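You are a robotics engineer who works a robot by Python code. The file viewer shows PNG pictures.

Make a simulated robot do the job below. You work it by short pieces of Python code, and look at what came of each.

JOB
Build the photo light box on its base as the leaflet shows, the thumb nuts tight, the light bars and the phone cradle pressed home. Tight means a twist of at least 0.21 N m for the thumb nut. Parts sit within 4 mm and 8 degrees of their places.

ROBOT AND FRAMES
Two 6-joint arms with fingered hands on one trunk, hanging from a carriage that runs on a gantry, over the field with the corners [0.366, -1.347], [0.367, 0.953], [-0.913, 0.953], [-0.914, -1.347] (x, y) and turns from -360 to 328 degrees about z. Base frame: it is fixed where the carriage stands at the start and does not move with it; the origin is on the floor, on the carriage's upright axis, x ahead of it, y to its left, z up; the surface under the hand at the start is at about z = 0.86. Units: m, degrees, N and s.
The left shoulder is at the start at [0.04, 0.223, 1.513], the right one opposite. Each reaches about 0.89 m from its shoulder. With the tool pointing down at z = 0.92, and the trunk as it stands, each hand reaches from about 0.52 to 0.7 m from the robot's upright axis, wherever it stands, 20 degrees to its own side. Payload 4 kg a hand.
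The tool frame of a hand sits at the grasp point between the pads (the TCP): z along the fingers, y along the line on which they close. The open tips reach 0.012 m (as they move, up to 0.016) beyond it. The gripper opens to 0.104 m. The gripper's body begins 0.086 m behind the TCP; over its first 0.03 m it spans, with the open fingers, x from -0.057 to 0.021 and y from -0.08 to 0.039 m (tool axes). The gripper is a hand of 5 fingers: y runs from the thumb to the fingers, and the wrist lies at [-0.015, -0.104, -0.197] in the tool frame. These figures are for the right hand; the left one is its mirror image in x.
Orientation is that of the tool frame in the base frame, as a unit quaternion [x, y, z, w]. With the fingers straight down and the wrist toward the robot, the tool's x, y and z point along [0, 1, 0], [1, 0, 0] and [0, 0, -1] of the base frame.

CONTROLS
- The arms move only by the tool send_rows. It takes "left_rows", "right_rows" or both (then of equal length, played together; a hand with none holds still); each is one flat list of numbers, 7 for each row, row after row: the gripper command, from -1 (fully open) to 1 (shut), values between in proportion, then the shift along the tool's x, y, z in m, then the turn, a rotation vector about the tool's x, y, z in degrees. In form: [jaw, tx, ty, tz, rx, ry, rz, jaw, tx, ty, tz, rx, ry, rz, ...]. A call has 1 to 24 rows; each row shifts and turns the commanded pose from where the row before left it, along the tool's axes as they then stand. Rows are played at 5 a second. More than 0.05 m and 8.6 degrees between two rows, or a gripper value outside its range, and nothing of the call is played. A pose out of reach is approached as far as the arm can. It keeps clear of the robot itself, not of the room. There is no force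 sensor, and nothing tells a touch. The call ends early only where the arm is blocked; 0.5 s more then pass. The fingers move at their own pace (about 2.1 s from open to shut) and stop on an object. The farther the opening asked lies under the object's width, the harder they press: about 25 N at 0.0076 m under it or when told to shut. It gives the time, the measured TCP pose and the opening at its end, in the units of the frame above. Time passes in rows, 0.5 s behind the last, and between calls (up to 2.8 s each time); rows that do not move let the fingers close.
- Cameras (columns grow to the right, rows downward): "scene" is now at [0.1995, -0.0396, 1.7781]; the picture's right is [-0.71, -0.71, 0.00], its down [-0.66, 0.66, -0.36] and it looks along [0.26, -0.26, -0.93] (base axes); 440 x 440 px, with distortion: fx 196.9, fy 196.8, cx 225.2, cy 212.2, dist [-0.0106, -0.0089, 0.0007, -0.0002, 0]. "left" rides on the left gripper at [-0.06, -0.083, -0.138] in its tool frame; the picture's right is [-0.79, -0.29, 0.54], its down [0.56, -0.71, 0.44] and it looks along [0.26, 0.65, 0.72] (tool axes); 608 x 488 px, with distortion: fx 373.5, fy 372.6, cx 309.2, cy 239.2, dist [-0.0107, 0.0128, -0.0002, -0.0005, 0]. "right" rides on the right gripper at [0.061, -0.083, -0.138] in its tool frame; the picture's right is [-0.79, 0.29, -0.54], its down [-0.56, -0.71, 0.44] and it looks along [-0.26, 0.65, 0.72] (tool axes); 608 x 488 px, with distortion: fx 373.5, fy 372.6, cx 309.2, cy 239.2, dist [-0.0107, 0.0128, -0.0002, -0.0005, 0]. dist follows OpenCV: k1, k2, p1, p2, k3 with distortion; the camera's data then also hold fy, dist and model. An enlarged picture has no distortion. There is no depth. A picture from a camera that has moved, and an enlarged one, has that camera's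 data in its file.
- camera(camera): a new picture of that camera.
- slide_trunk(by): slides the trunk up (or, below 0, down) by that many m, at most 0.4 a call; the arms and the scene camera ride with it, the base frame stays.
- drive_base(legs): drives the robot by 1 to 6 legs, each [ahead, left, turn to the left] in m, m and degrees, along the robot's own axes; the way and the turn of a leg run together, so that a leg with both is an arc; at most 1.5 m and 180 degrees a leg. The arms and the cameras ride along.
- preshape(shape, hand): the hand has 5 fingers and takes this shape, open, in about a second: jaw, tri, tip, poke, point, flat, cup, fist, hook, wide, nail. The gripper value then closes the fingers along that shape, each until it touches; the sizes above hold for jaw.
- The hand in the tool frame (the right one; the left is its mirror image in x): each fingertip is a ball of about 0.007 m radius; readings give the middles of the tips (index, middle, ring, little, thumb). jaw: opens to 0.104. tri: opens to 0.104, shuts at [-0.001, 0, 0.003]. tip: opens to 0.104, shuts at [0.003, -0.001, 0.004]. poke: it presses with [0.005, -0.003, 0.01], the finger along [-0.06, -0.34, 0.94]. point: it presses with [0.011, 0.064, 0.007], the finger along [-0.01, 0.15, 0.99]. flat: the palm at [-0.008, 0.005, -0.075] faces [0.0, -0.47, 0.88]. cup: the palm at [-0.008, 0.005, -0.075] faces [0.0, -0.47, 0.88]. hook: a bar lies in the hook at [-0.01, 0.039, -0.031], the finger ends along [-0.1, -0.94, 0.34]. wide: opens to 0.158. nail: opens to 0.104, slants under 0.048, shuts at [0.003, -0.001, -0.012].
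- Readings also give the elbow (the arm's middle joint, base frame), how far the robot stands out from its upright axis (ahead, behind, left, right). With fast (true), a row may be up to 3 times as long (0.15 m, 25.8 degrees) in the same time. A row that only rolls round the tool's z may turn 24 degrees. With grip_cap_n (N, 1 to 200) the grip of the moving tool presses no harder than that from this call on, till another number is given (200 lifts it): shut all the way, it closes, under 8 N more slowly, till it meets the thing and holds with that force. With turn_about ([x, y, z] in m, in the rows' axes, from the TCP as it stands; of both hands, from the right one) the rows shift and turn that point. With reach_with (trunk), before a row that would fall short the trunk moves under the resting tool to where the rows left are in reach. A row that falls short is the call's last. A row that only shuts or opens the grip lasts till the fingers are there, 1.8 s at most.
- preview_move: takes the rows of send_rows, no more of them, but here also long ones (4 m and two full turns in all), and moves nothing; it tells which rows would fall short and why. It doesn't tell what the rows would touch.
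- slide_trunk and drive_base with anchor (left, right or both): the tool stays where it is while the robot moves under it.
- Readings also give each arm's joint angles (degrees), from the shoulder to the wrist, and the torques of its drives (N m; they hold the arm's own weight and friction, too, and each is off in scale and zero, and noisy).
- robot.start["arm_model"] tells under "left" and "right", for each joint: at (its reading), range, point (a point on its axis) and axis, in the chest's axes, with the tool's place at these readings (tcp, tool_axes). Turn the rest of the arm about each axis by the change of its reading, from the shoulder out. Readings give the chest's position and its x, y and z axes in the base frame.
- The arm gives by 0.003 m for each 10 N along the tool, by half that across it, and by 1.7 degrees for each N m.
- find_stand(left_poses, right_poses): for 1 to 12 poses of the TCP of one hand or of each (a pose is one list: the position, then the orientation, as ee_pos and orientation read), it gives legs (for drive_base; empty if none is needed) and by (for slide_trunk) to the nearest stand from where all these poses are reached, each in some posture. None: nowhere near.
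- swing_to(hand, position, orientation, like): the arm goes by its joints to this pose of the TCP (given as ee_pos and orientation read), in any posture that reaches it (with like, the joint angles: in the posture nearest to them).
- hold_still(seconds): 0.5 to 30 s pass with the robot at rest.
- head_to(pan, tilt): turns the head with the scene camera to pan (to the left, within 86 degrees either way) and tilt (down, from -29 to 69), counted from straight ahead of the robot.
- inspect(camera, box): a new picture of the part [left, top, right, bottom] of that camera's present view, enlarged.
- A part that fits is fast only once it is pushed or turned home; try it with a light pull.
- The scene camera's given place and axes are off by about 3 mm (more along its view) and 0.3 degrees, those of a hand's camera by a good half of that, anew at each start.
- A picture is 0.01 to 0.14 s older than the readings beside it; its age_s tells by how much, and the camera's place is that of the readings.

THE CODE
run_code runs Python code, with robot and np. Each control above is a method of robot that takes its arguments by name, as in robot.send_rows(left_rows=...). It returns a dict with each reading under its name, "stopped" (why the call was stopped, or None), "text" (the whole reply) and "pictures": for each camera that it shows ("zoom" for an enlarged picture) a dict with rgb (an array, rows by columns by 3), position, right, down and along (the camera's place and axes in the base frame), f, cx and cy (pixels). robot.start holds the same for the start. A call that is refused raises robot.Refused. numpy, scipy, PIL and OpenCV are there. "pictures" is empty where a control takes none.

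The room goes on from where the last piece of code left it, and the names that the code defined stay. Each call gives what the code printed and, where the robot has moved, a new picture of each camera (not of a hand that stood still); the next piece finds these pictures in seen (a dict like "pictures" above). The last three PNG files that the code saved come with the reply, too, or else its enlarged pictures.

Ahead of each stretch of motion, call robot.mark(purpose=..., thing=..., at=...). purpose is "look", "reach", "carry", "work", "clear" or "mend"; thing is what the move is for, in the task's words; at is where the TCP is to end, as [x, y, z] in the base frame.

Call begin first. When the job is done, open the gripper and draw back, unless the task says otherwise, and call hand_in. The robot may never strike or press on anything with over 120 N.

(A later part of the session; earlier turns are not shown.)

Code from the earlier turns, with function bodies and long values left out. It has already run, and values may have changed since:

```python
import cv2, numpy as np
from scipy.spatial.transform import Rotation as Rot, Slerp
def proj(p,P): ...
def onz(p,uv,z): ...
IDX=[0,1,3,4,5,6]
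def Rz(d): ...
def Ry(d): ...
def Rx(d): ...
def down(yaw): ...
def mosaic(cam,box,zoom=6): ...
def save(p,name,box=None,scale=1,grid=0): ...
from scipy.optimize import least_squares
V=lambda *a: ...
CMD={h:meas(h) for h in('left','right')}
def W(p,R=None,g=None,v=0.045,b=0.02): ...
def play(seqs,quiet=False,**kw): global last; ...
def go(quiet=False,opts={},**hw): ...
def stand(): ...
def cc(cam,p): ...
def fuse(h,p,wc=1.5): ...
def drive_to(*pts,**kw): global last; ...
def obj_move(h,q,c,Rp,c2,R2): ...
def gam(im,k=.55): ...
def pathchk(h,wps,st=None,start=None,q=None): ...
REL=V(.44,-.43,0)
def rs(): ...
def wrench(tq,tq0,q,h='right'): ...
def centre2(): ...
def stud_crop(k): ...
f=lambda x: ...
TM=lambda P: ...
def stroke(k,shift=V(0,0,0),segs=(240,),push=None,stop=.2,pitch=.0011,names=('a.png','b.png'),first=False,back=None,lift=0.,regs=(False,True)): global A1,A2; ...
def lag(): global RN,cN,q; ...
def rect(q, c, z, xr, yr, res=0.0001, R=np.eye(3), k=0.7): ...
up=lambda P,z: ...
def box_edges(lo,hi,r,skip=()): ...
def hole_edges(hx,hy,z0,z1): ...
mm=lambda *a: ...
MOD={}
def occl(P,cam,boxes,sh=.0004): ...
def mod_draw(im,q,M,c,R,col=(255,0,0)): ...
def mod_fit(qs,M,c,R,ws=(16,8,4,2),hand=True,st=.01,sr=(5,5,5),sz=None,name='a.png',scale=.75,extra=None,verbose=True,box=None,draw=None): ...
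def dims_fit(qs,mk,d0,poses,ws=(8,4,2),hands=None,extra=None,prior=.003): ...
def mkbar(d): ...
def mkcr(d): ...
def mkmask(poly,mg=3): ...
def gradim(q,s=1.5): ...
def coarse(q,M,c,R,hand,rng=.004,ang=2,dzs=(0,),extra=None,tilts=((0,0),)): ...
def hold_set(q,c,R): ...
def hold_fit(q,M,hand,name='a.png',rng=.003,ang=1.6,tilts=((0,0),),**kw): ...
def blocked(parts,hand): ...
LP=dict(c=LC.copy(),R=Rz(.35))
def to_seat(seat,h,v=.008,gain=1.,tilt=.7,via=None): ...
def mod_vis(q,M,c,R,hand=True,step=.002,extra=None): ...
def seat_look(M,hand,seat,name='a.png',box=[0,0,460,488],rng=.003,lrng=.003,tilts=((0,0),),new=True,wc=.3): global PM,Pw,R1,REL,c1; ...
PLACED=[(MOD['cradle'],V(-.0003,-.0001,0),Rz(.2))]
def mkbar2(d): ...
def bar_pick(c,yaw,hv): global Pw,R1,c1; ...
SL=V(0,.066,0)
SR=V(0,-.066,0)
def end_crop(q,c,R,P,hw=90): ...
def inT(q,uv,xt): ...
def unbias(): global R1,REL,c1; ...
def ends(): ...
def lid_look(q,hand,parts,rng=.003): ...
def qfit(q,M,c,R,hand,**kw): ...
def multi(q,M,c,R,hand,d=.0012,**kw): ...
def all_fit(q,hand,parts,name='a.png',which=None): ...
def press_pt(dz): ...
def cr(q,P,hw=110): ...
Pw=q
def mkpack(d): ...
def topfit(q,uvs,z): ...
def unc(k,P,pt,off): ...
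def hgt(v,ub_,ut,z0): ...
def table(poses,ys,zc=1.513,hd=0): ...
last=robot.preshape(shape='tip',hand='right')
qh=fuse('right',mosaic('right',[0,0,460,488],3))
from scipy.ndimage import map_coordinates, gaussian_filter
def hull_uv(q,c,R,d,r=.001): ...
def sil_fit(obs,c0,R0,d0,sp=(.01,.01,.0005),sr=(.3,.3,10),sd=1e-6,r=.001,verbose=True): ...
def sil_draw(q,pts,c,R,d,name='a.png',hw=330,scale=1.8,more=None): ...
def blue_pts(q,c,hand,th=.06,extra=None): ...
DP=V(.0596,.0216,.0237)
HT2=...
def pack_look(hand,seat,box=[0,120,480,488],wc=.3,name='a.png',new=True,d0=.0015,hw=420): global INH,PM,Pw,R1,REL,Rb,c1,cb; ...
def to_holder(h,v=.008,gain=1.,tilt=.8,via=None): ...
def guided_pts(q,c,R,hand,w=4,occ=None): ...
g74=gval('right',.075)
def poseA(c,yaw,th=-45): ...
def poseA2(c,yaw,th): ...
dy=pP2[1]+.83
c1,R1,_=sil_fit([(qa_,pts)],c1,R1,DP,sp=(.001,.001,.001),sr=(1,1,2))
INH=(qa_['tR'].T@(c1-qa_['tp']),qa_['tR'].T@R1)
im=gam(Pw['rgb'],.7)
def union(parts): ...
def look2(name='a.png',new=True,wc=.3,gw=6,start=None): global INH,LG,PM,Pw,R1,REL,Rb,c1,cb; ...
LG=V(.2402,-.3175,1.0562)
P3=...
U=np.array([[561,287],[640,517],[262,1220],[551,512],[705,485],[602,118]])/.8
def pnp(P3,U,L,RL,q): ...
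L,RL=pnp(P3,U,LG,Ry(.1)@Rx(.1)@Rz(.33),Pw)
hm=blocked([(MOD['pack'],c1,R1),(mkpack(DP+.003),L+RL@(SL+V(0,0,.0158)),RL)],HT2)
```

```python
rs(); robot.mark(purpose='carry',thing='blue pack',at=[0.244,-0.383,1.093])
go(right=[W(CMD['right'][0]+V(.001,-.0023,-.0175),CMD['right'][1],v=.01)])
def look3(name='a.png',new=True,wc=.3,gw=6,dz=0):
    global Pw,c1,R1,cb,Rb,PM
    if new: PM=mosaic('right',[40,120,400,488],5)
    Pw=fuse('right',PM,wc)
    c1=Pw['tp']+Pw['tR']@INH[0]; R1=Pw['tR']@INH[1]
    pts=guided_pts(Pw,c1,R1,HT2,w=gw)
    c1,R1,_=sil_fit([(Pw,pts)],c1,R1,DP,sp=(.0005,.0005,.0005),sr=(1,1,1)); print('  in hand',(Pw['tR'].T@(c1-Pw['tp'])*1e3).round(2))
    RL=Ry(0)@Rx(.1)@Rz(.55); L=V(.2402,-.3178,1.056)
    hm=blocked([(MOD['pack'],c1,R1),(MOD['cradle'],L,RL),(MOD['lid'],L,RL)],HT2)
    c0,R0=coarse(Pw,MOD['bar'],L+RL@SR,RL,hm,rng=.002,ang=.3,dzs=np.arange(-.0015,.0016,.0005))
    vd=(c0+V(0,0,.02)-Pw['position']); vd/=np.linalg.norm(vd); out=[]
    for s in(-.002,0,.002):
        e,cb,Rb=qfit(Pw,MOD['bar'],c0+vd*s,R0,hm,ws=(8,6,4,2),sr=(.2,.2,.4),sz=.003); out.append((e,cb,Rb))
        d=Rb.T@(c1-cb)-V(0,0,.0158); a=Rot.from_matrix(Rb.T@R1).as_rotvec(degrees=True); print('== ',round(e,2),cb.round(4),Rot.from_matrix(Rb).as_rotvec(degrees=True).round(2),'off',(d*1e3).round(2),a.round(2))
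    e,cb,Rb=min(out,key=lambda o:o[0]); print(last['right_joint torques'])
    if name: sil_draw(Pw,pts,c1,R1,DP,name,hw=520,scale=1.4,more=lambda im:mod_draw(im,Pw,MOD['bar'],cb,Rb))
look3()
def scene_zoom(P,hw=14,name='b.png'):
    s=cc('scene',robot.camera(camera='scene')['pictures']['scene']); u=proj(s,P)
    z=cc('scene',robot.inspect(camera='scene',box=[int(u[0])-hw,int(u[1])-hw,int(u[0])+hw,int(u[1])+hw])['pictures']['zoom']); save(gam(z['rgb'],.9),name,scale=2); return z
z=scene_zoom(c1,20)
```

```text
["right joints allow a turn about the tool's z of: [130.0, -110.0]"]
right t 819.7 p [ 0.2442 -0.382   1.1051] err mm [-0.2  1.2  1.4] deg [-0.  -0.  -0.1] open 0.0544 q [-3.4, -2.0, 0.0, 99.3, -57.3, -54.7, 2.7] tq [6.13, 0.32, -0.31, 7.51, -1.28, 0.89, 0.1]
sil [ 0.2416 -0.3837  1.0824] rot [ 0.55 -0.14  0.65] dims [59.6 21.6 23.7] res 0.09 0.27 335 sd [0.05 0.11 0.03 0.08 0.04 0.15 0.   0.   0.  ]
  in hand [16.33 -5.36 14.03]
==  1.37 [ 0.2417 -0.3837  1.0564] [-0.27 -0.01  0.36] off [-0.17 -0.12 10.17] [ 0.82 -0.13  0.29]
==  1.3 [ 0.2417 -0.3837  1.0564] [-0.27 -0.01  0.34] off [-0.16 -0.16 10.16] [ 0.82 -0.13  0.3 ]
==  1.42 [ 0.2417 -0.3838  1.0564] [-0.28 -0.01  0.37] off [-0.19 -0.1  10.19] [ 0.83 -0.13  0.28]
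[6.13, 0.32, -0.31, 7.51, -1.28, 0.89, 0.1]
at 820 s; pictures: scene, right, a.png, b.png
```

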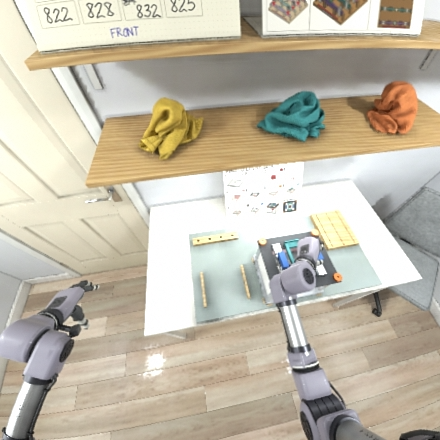

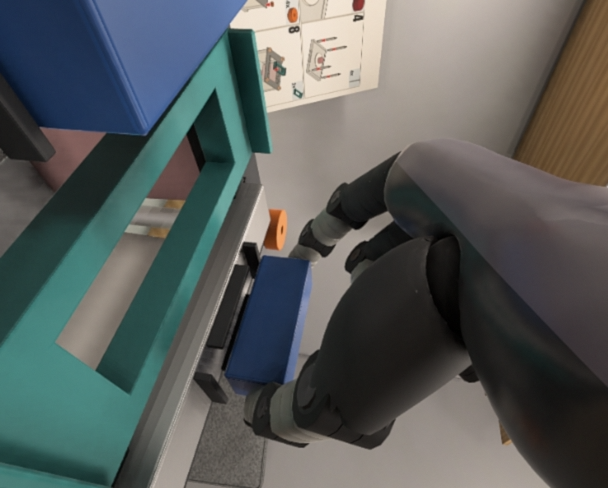

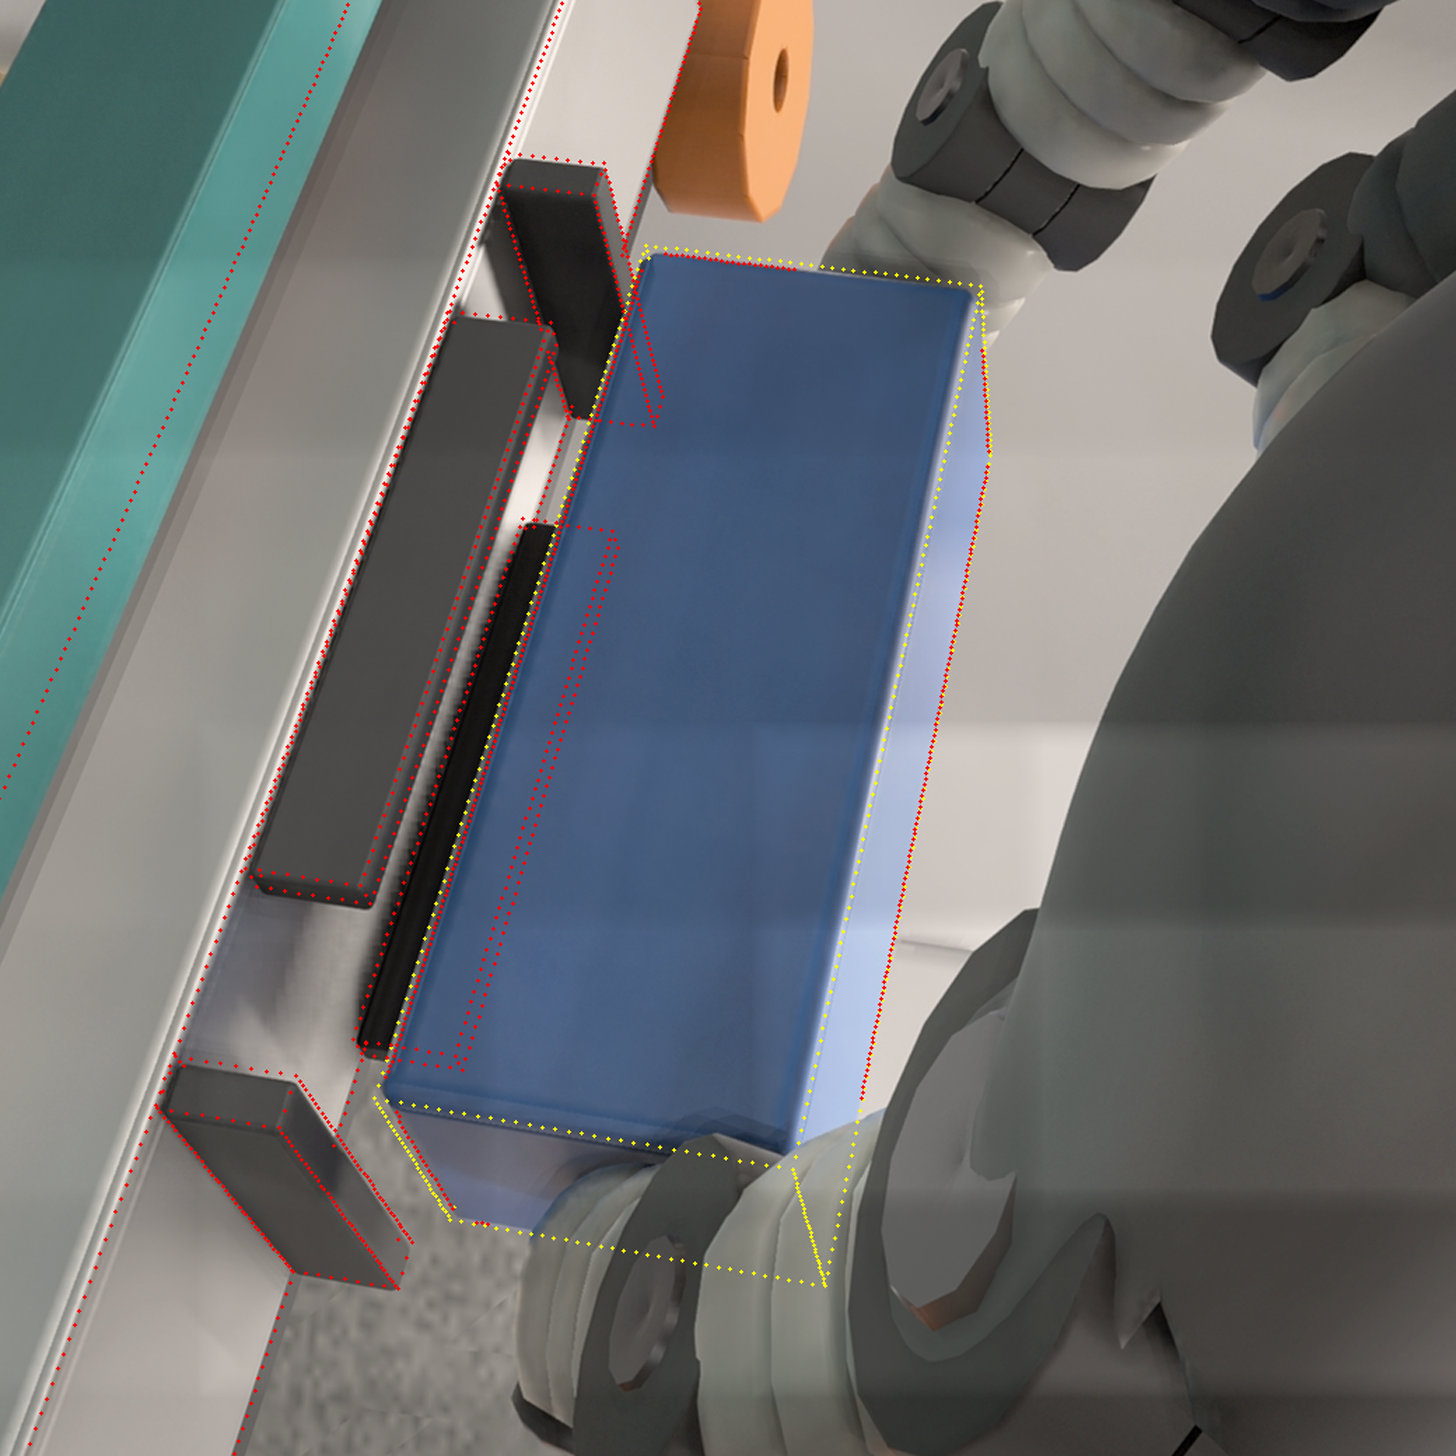

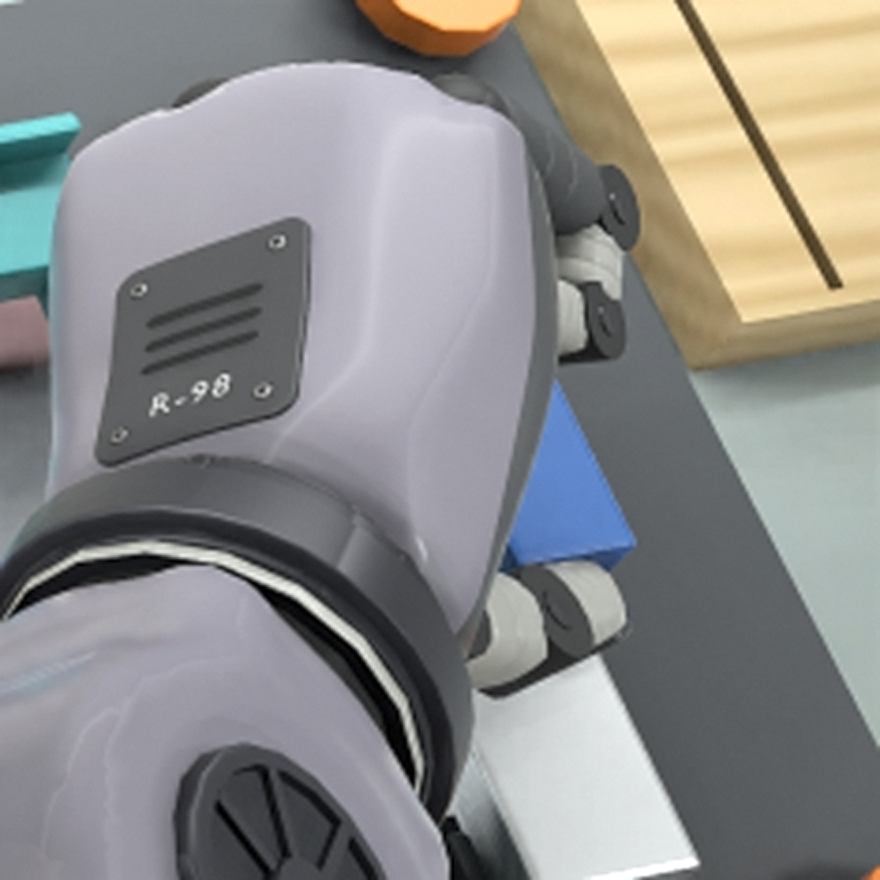

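```python
g_=gaussian_filter(z['rgb'].astype(float),(.7,.7,0))
def edge_pts(A,B,ch,w=4):
    A=V(*A)/2;B=V(*B)/2;t=(B-A)/np.linalg.norm(B-A);n_=V(t[1],-t[0]);ts=np.arange(-w,w+.01,.25);o=[]
    for s in np.linspace(.1,.9,20):
        p=A+(B-A)*s;xy=p+ts[:,None]*n_;g=np.abs(np.gradient(map_coordinates(ch,[xy[:,1],xy[:,0]],order=1)));gg=np.clip(g-g.max()*.4,0,None);o.append(p+n_*(gg@ts)/gg.sum())
    return np.array(o)
Eb=np.array([onz(z,u,1.0714) for u in edge_pts((598,655),(699,862),g_.mean(2))])@Rz(.35)
Ep=np.array([onz(z,u,1.0714+.0102+.0237) for u in edge_pts((556,382),(635,541),g_[...,2])])@Rz(.35)
print(Eb.mean(0),Ep.mean(0),np.polyfit(Eb[:,0],Eb[:,1],1)[0]*57,np.polyfit(Ep[:,0],Ep[:,1],1)[0]*57,'pack top edge minus bar edge mm',(Ep[:,1].mean()-Eb[:,1].mean())*1e3,'expected 3.9 -',23.7*np.radians(.5))
```

```text
[ 0.1831 -0.4007  1.0714] [ 0.2243 -0.3966  1.1053] 0.10275935067566543 -0.09712003602967557 pack top edge minus bar edge mm 4.159757476594028 expected 3.9 - 0.20682151636132803
at 820 s; pictures: none, as the robot has not moved
```

```python
tq0=np.array(last['right_joint torques']); qj6=np.array(last['right_joint angles'])[IDX]
p,R=obj_move('right',Pw,c1,R1,c1+V(.0001,-.0001,-.0108),Rz(-.25)@Rx(-.4)@R1)
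go(right=[W(p+V(0,0,.008),R,v=.005,b=0),W(p,R,v=.005)])
print(wrench(np.array(last['right_joint torques']),tq0,qj6))
look3()
```

```text
["right joints allow a turn about the tool's z of: [130.0, -120.0]"]
right t 820.6 p [ 0.2444 -0.3831  1.0948] err mm [-0.1  0.1  1.9] deg [-0.1  0.   0. ] open 0.0544 q [-3.7, -1.8, 0.0, 97.2, -59.1, -53.5, 5.1] tq [5.27, 0.51, -0.63, 6.47, -0.86, 0.72, 0.06]
(array([ 0.26, -1.5 , -2.59,  0.14]), array([0.84, 1.12, 0.62, 0.09]))
sil [ 0.2417 -0.3844  1.0721] rot [ 0.18 -0.18  0.38] dims [59.6 21.6 23.7] res 0.06 0.19 202 sd [0.13 0.18 0.04 0.12 0.05 0.22 0.   0.   0.  ]
  in hand [16.17 -5.21 14.04]
==  0.91 [ 0.2413 -0.3832  1.0564] [-0.16  0.06 -0.3 ] off [ 0.31 -1.18 -0.06] [ 0.34 -0.24  0.68]
==  0.85 [ 0.2413 -0.3832  1.0564] [-0.15  0.05 -0.3 ] off [ 0.31 -1.19 -0.06] [ 0.33 -0.24  0.67]
==  0.93 [ 0.2414 -0.3833  1.0564] [-0.17  0.05 -0.29] off [ 0.3  -1.14 -0.04] [ 0.36 -0.23  0.67]
[5.27, 0.51, -0.63, 6.47, -0.86, 0.72, 0.06]
at 821 s; pictures: scene, right, a.png
```

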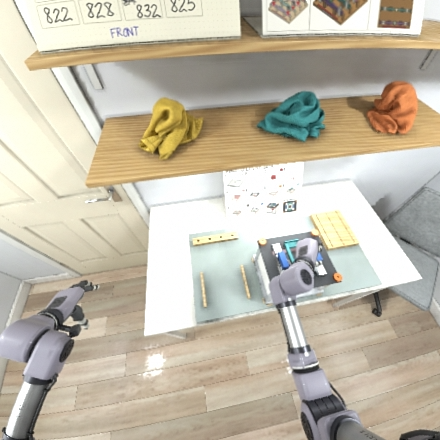

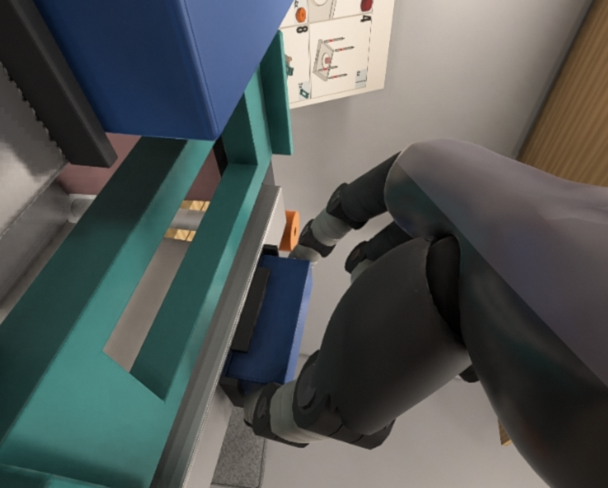

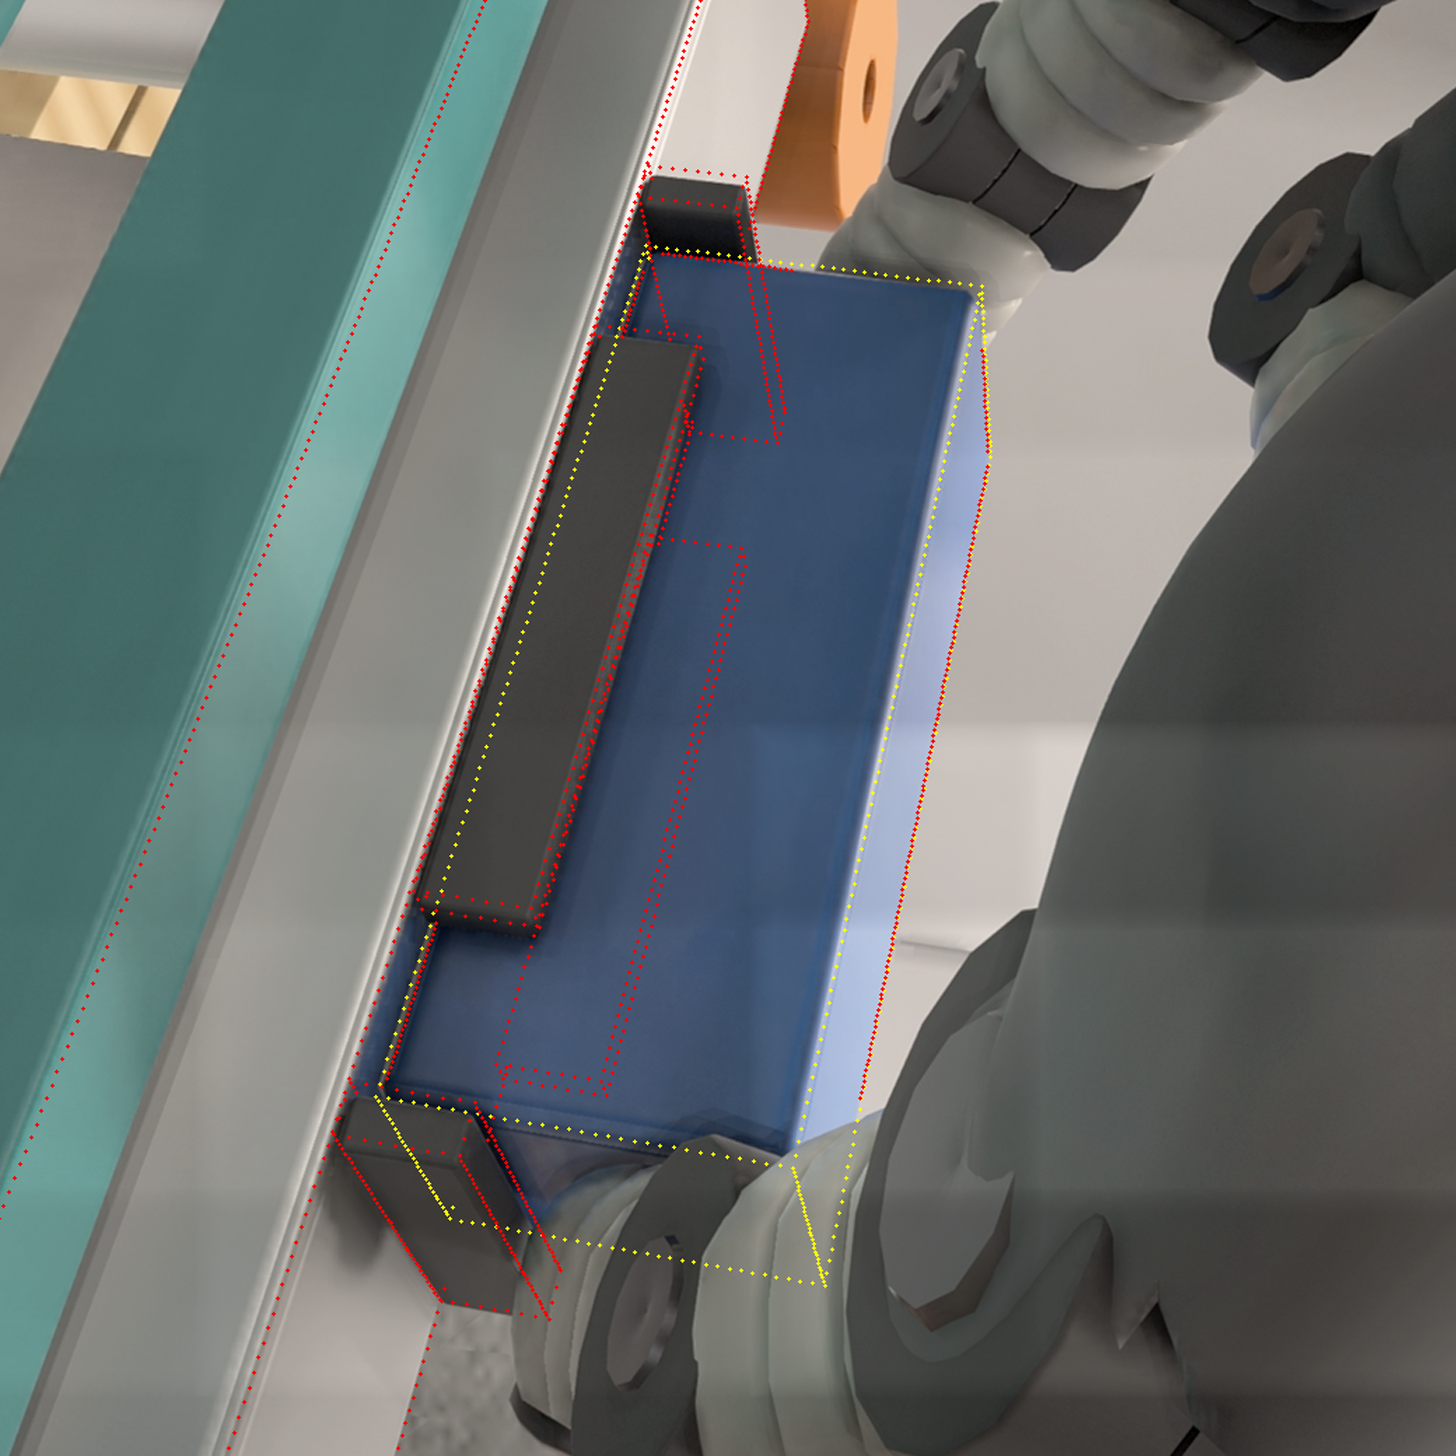

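```python
rs(); p0=CMD['right'][0]+V(0,0,.001); R0=CMD['right'][1]
pe=V(.215,-.40,1.17)
robot.mark(purpose='clear',thing='blue pack',at=list(pe))
w=[W(p0+V(0,0,.035),R0,g74,v=.02,b=.012),W(pe,down(0),-1.,v=.04)]
print(pathchk('right',w))
play({'right':[(p0,R0,1.),(p0,R0,g74)]},quiet=True)
go(right=w)
PLACED.append((MOD['pack'],SR+V(0,0,.0158),np.eye(3)))
q=fuse('right',mosaic('right',[0,60,480,488],4)); QE=q; save(q['rgb'],'a.png',scale=.75)
```

```text
(12, ((0.014, 'cam', 'box'), array([ 0.244, -0.383,  1.102])), 0.57)
["right joints allow a turn about the tool's z of: [80.0, -100.0]"]
right t 825.9 p [ 0.2152 -0.4013  1.1699] err mm [ 0.2 -1.3 -0.1] deg [-0.1  0.2 -0.2] open 0.1 q [-14.6, 59.7, 0.0, 126.1, 36.9, -63.6, 34.7] tq [4.65, 8.19, 0.25, 4.01, -1.15, 0.78, 0.05]
at 826 s; pictures: scene, right, a.png
```

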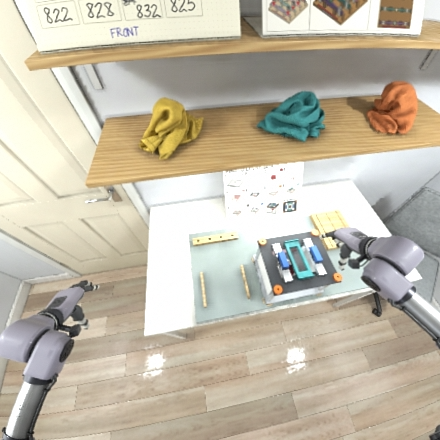

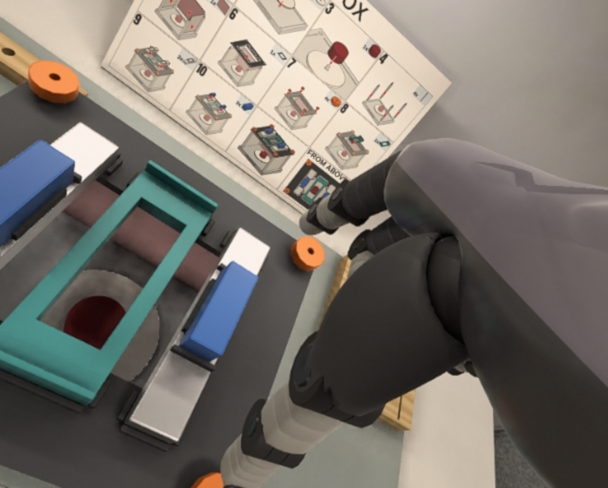

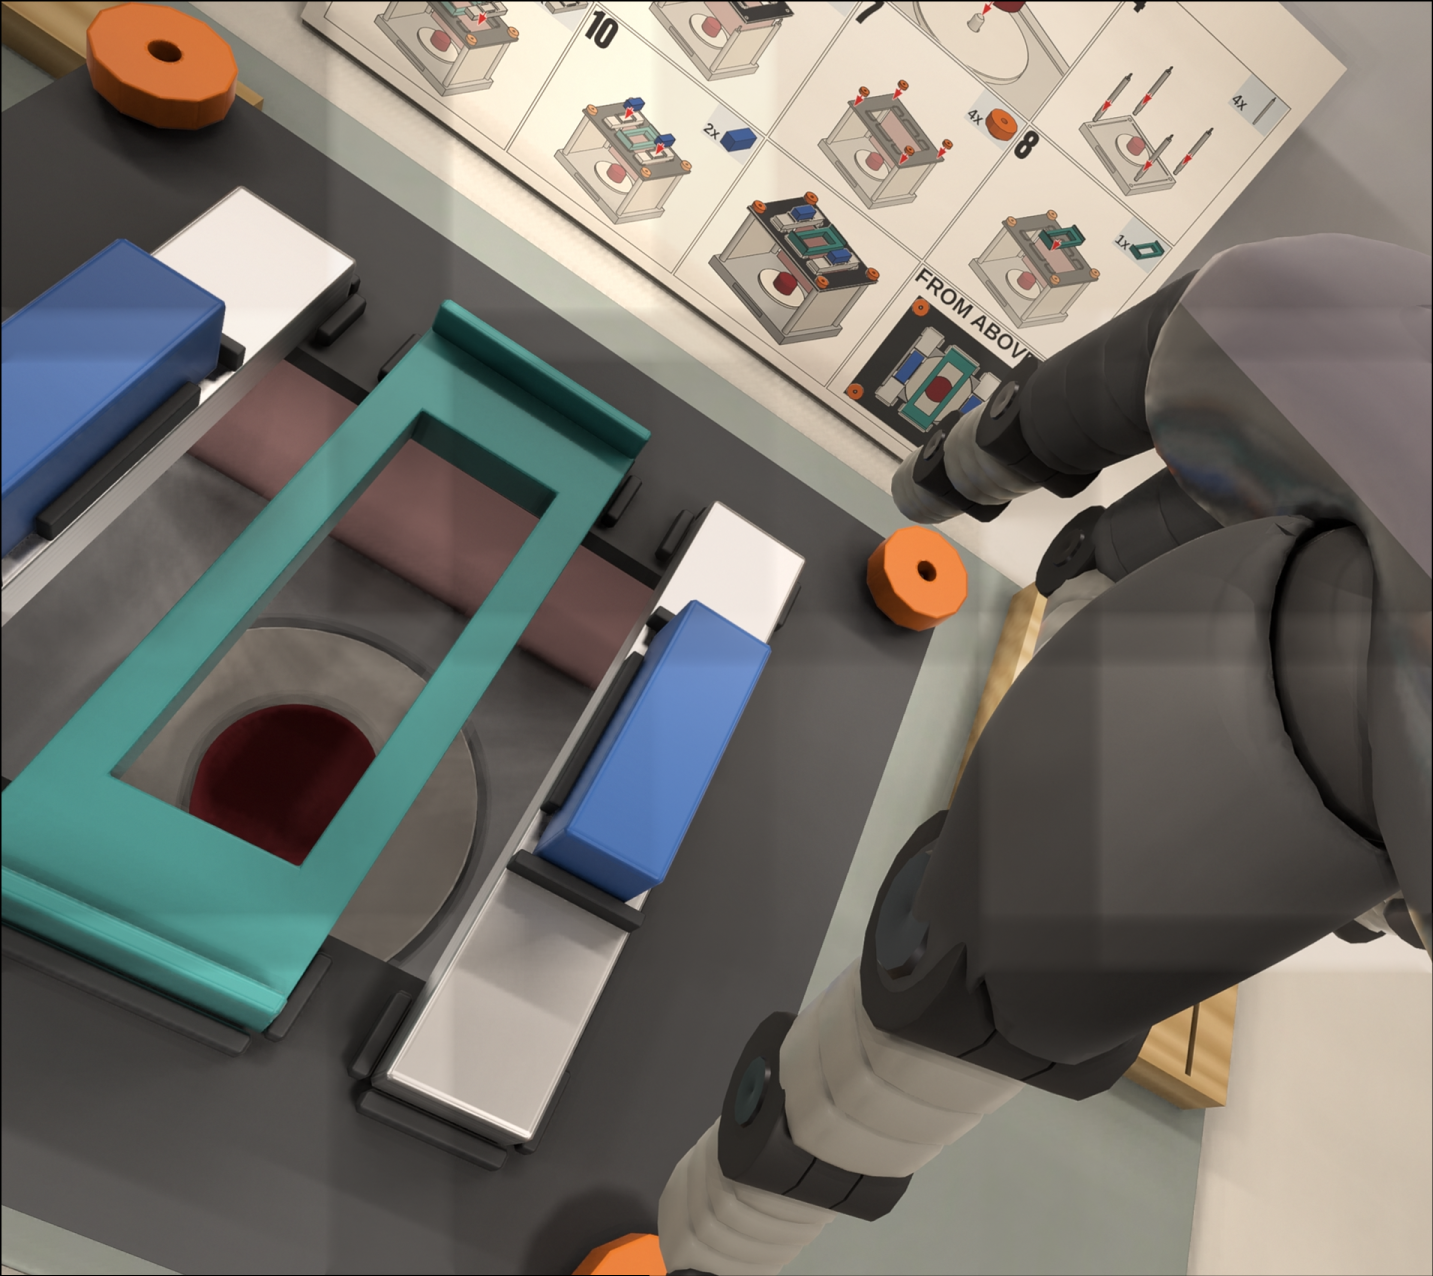

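```python
robot.mark(purpose='clear',thing='photo light box',at=[-0.045,-0.40,1.17])
drive_to((-.48,stand()[1]))
q=fuse('right',mosaic('right',[0,0,420,380],4)); QF2=q; save(gam(q['rgb'],.8),'a.png',scale=.9)
s=cc('scene',robot.camera(camera='scene')['pictures']['scene']); u=proj(s,V(.24,-.32,.97))
MS3=cc('scene',mosaic('scene',[int(u[0])-55,int(u[1])-45,int(u[0])+55,int(u[1])+45],6)); save(MS3['rgb'],'b.png',scale=2)
```

```text
stand [-0.4803  0.0222 -0.1948  1.5124]
left [-0.0639  0.4207  1.1001]
right [-0.0461 -0.4008  1.1714]
at 828 s; pictures: scene, right, left, a.png, b.png
```

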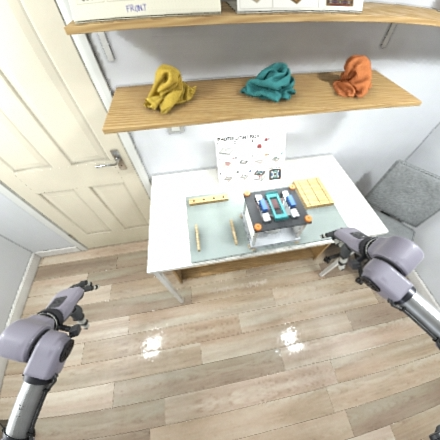

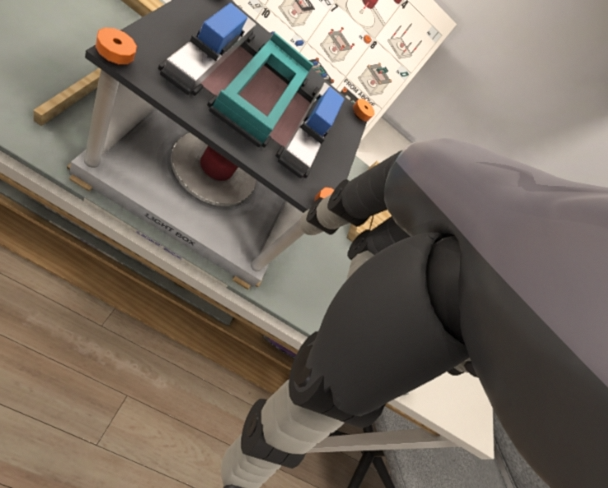

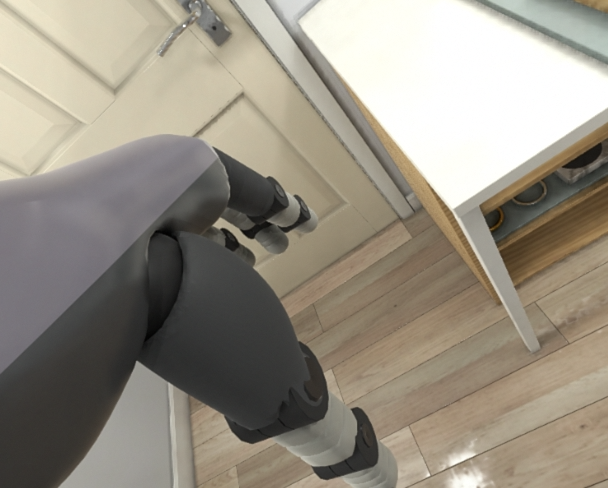

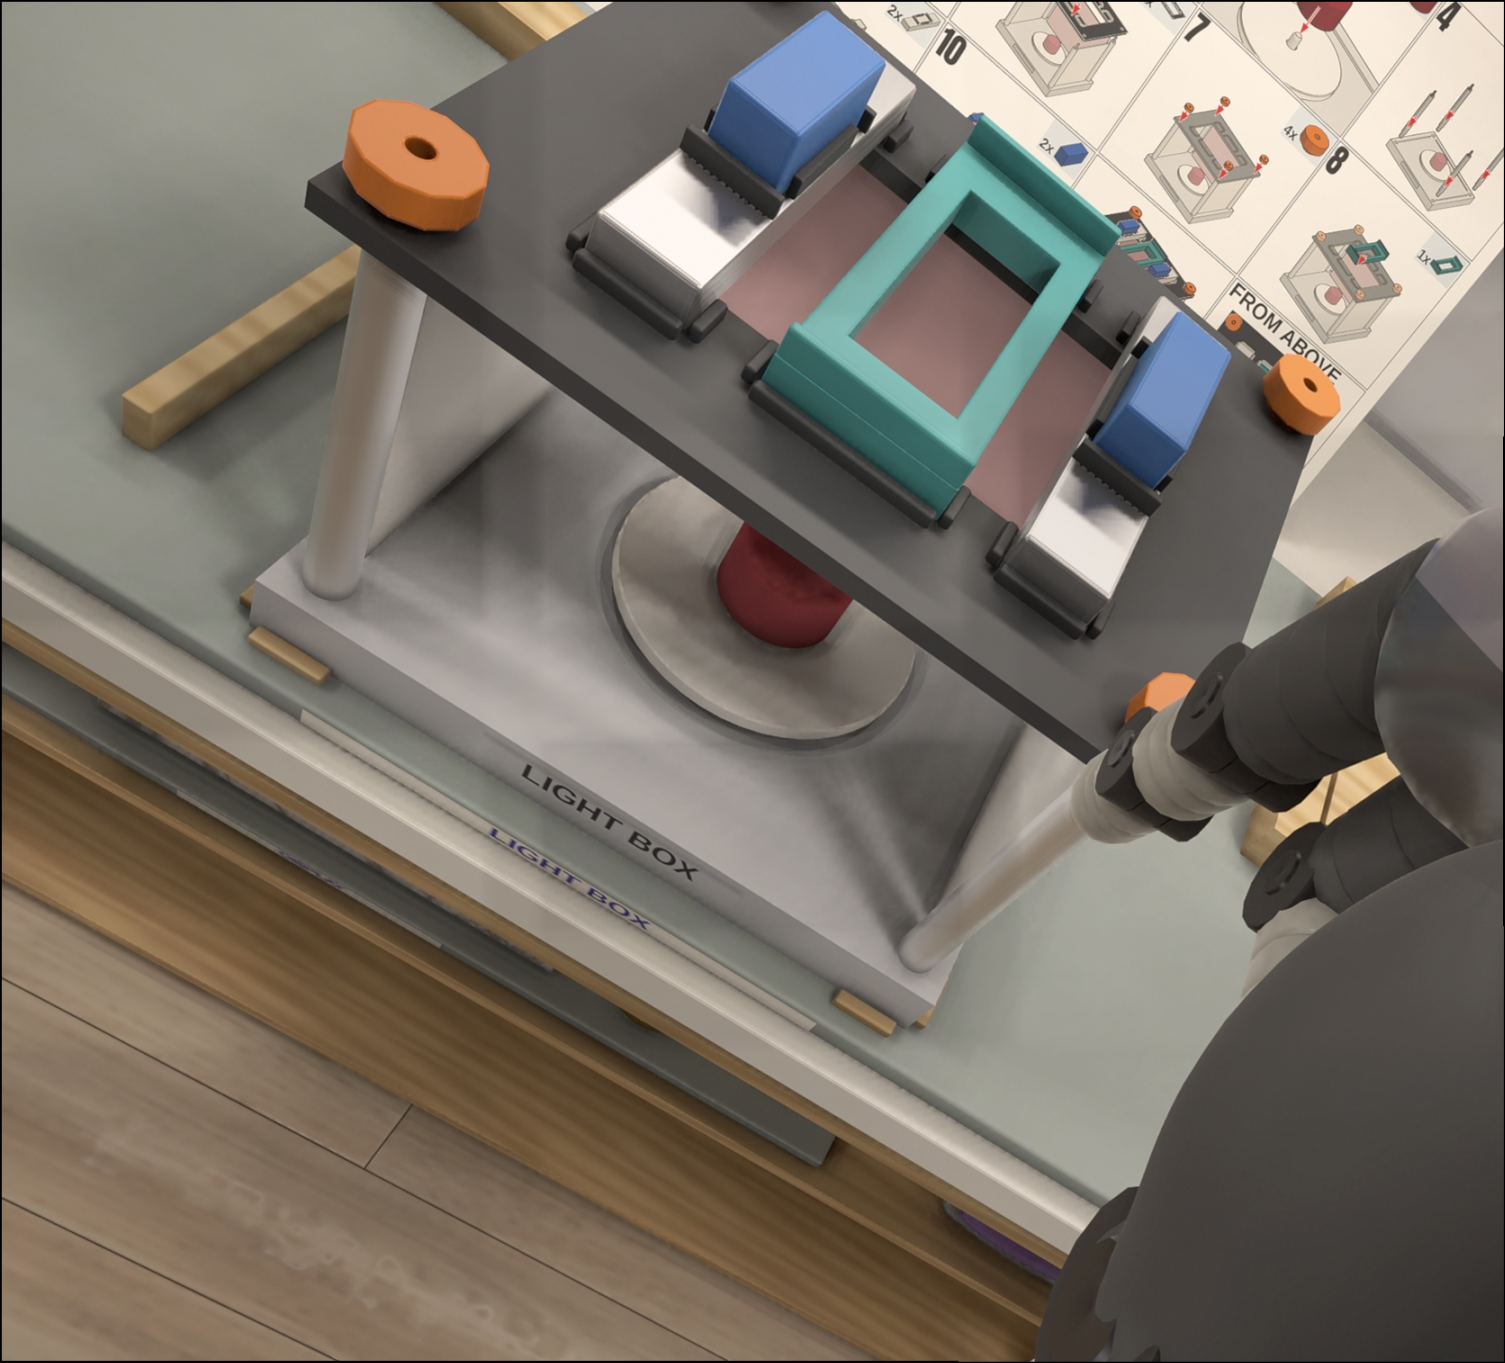

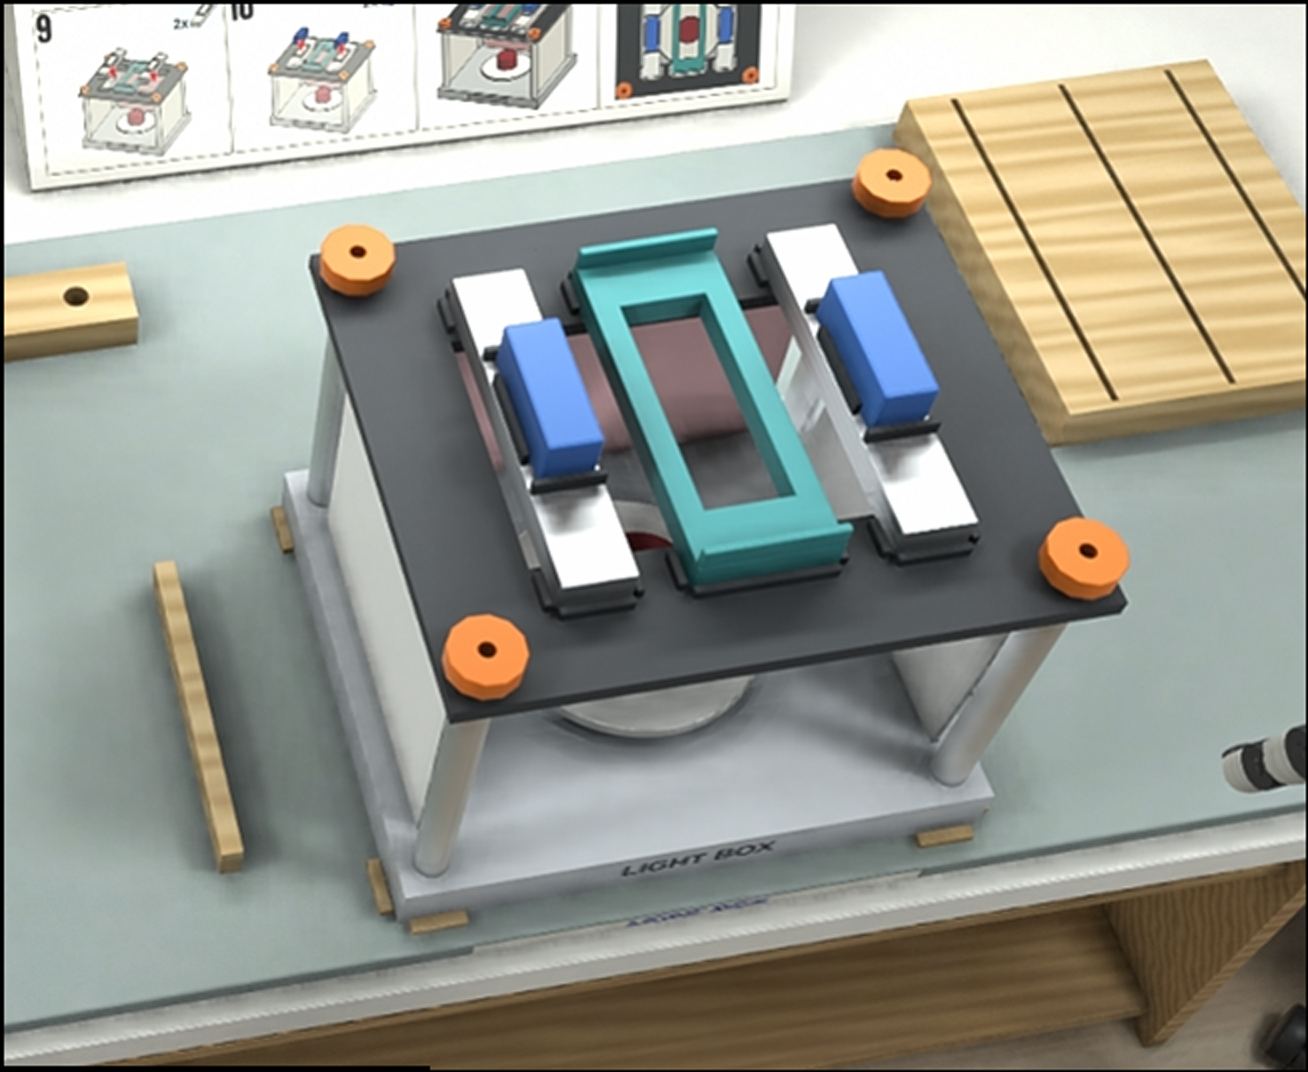

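```python
for qq in (QE,QF2):
    L=V(.2412,-.3182,1.0558); RL=Ry(.1)@Rx(.1)@Rz(.35)
    hm=blocked([(m,L+RL@c,RL@R) for m,c,R in PLACED],mkmask([(405,150),(340,172),(296,205),(300,240),(345,262),(316,345),(285,385),(250,400),(215,460),(215,488),(608,488),(608,135),(420,132)]))
    L,RL=coarse(qq,MOD['lid'],L,RL,hm,rng=.004,ang=.4,dzs=np.arange(-.002,.0021,.001))
    e,L,RL=qfit(qq,MOD['lid'],L,RL,hm,ws=(8,4,2),sr=(.5,.5,.5),sz=.002); print('lid',L.round(4),Rot.from_matrix(RL).as_rotvec(degrees=True).round(2),round(e,2))
    for seat in (SL,SR):
        c=L+RL@(seat+V(0,0,.0158))
        try:
            inb=lambda q,uv,P=None:(uv[:,0]>8)&(uv[:,1]>8)
            pts=guided_pts(qq,c,RL,inb,w=10); c_,R_,_=sil_fit([(qq,pts)],c,RL,DP,sp=(.002,.002,.002),sr=(2,2,2),verbose=False)
            print('  pack',(RL.T@(c_-c)*1e3).round(1),Rot.from_matrix(RL.T@R_).as_rotvec(degrees=True).round(1),len(pts))
        except Exception as ex: print(ex)
# upright lines drawn from the panels' feet
im=cv2.resize(gam(MS3['rgb'],1.3),None,fx=2,fy=2,interpolation=cv2.INTER_CUBIC)
save(im[250:950,250:1150],'a.png',scale=1.6)
save(gam(qh['rgb'],.8)[0:760,420:1300],'b.png',scale=1.6)
print(last['right_opening'],last['left_opening'])
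```

```text
lid [ 0.241  -0.3181  1.0556] [ 0.09 -0.17  0.49] 0.37
  pack [ 1.1  1.7 -1.1] [4.8 1.1 0.4] 190
  pack [ 2.  -0.6 -2.7] [-0.2  0.6 -0.2] 243
lid [ 0.2409 -0.3184  1.0567] [ 0.1  -0.09  0.44] 0.39
  pack [ 0.3 -0.5  0.4] [ 0.1 -0.5 -0.5] 108
  pack [ 0.6 -0.   0.3] [-0.7 -0.   0. ] 94
0.1 0.1037
at 828 s; pictures: a.png, b.png
```

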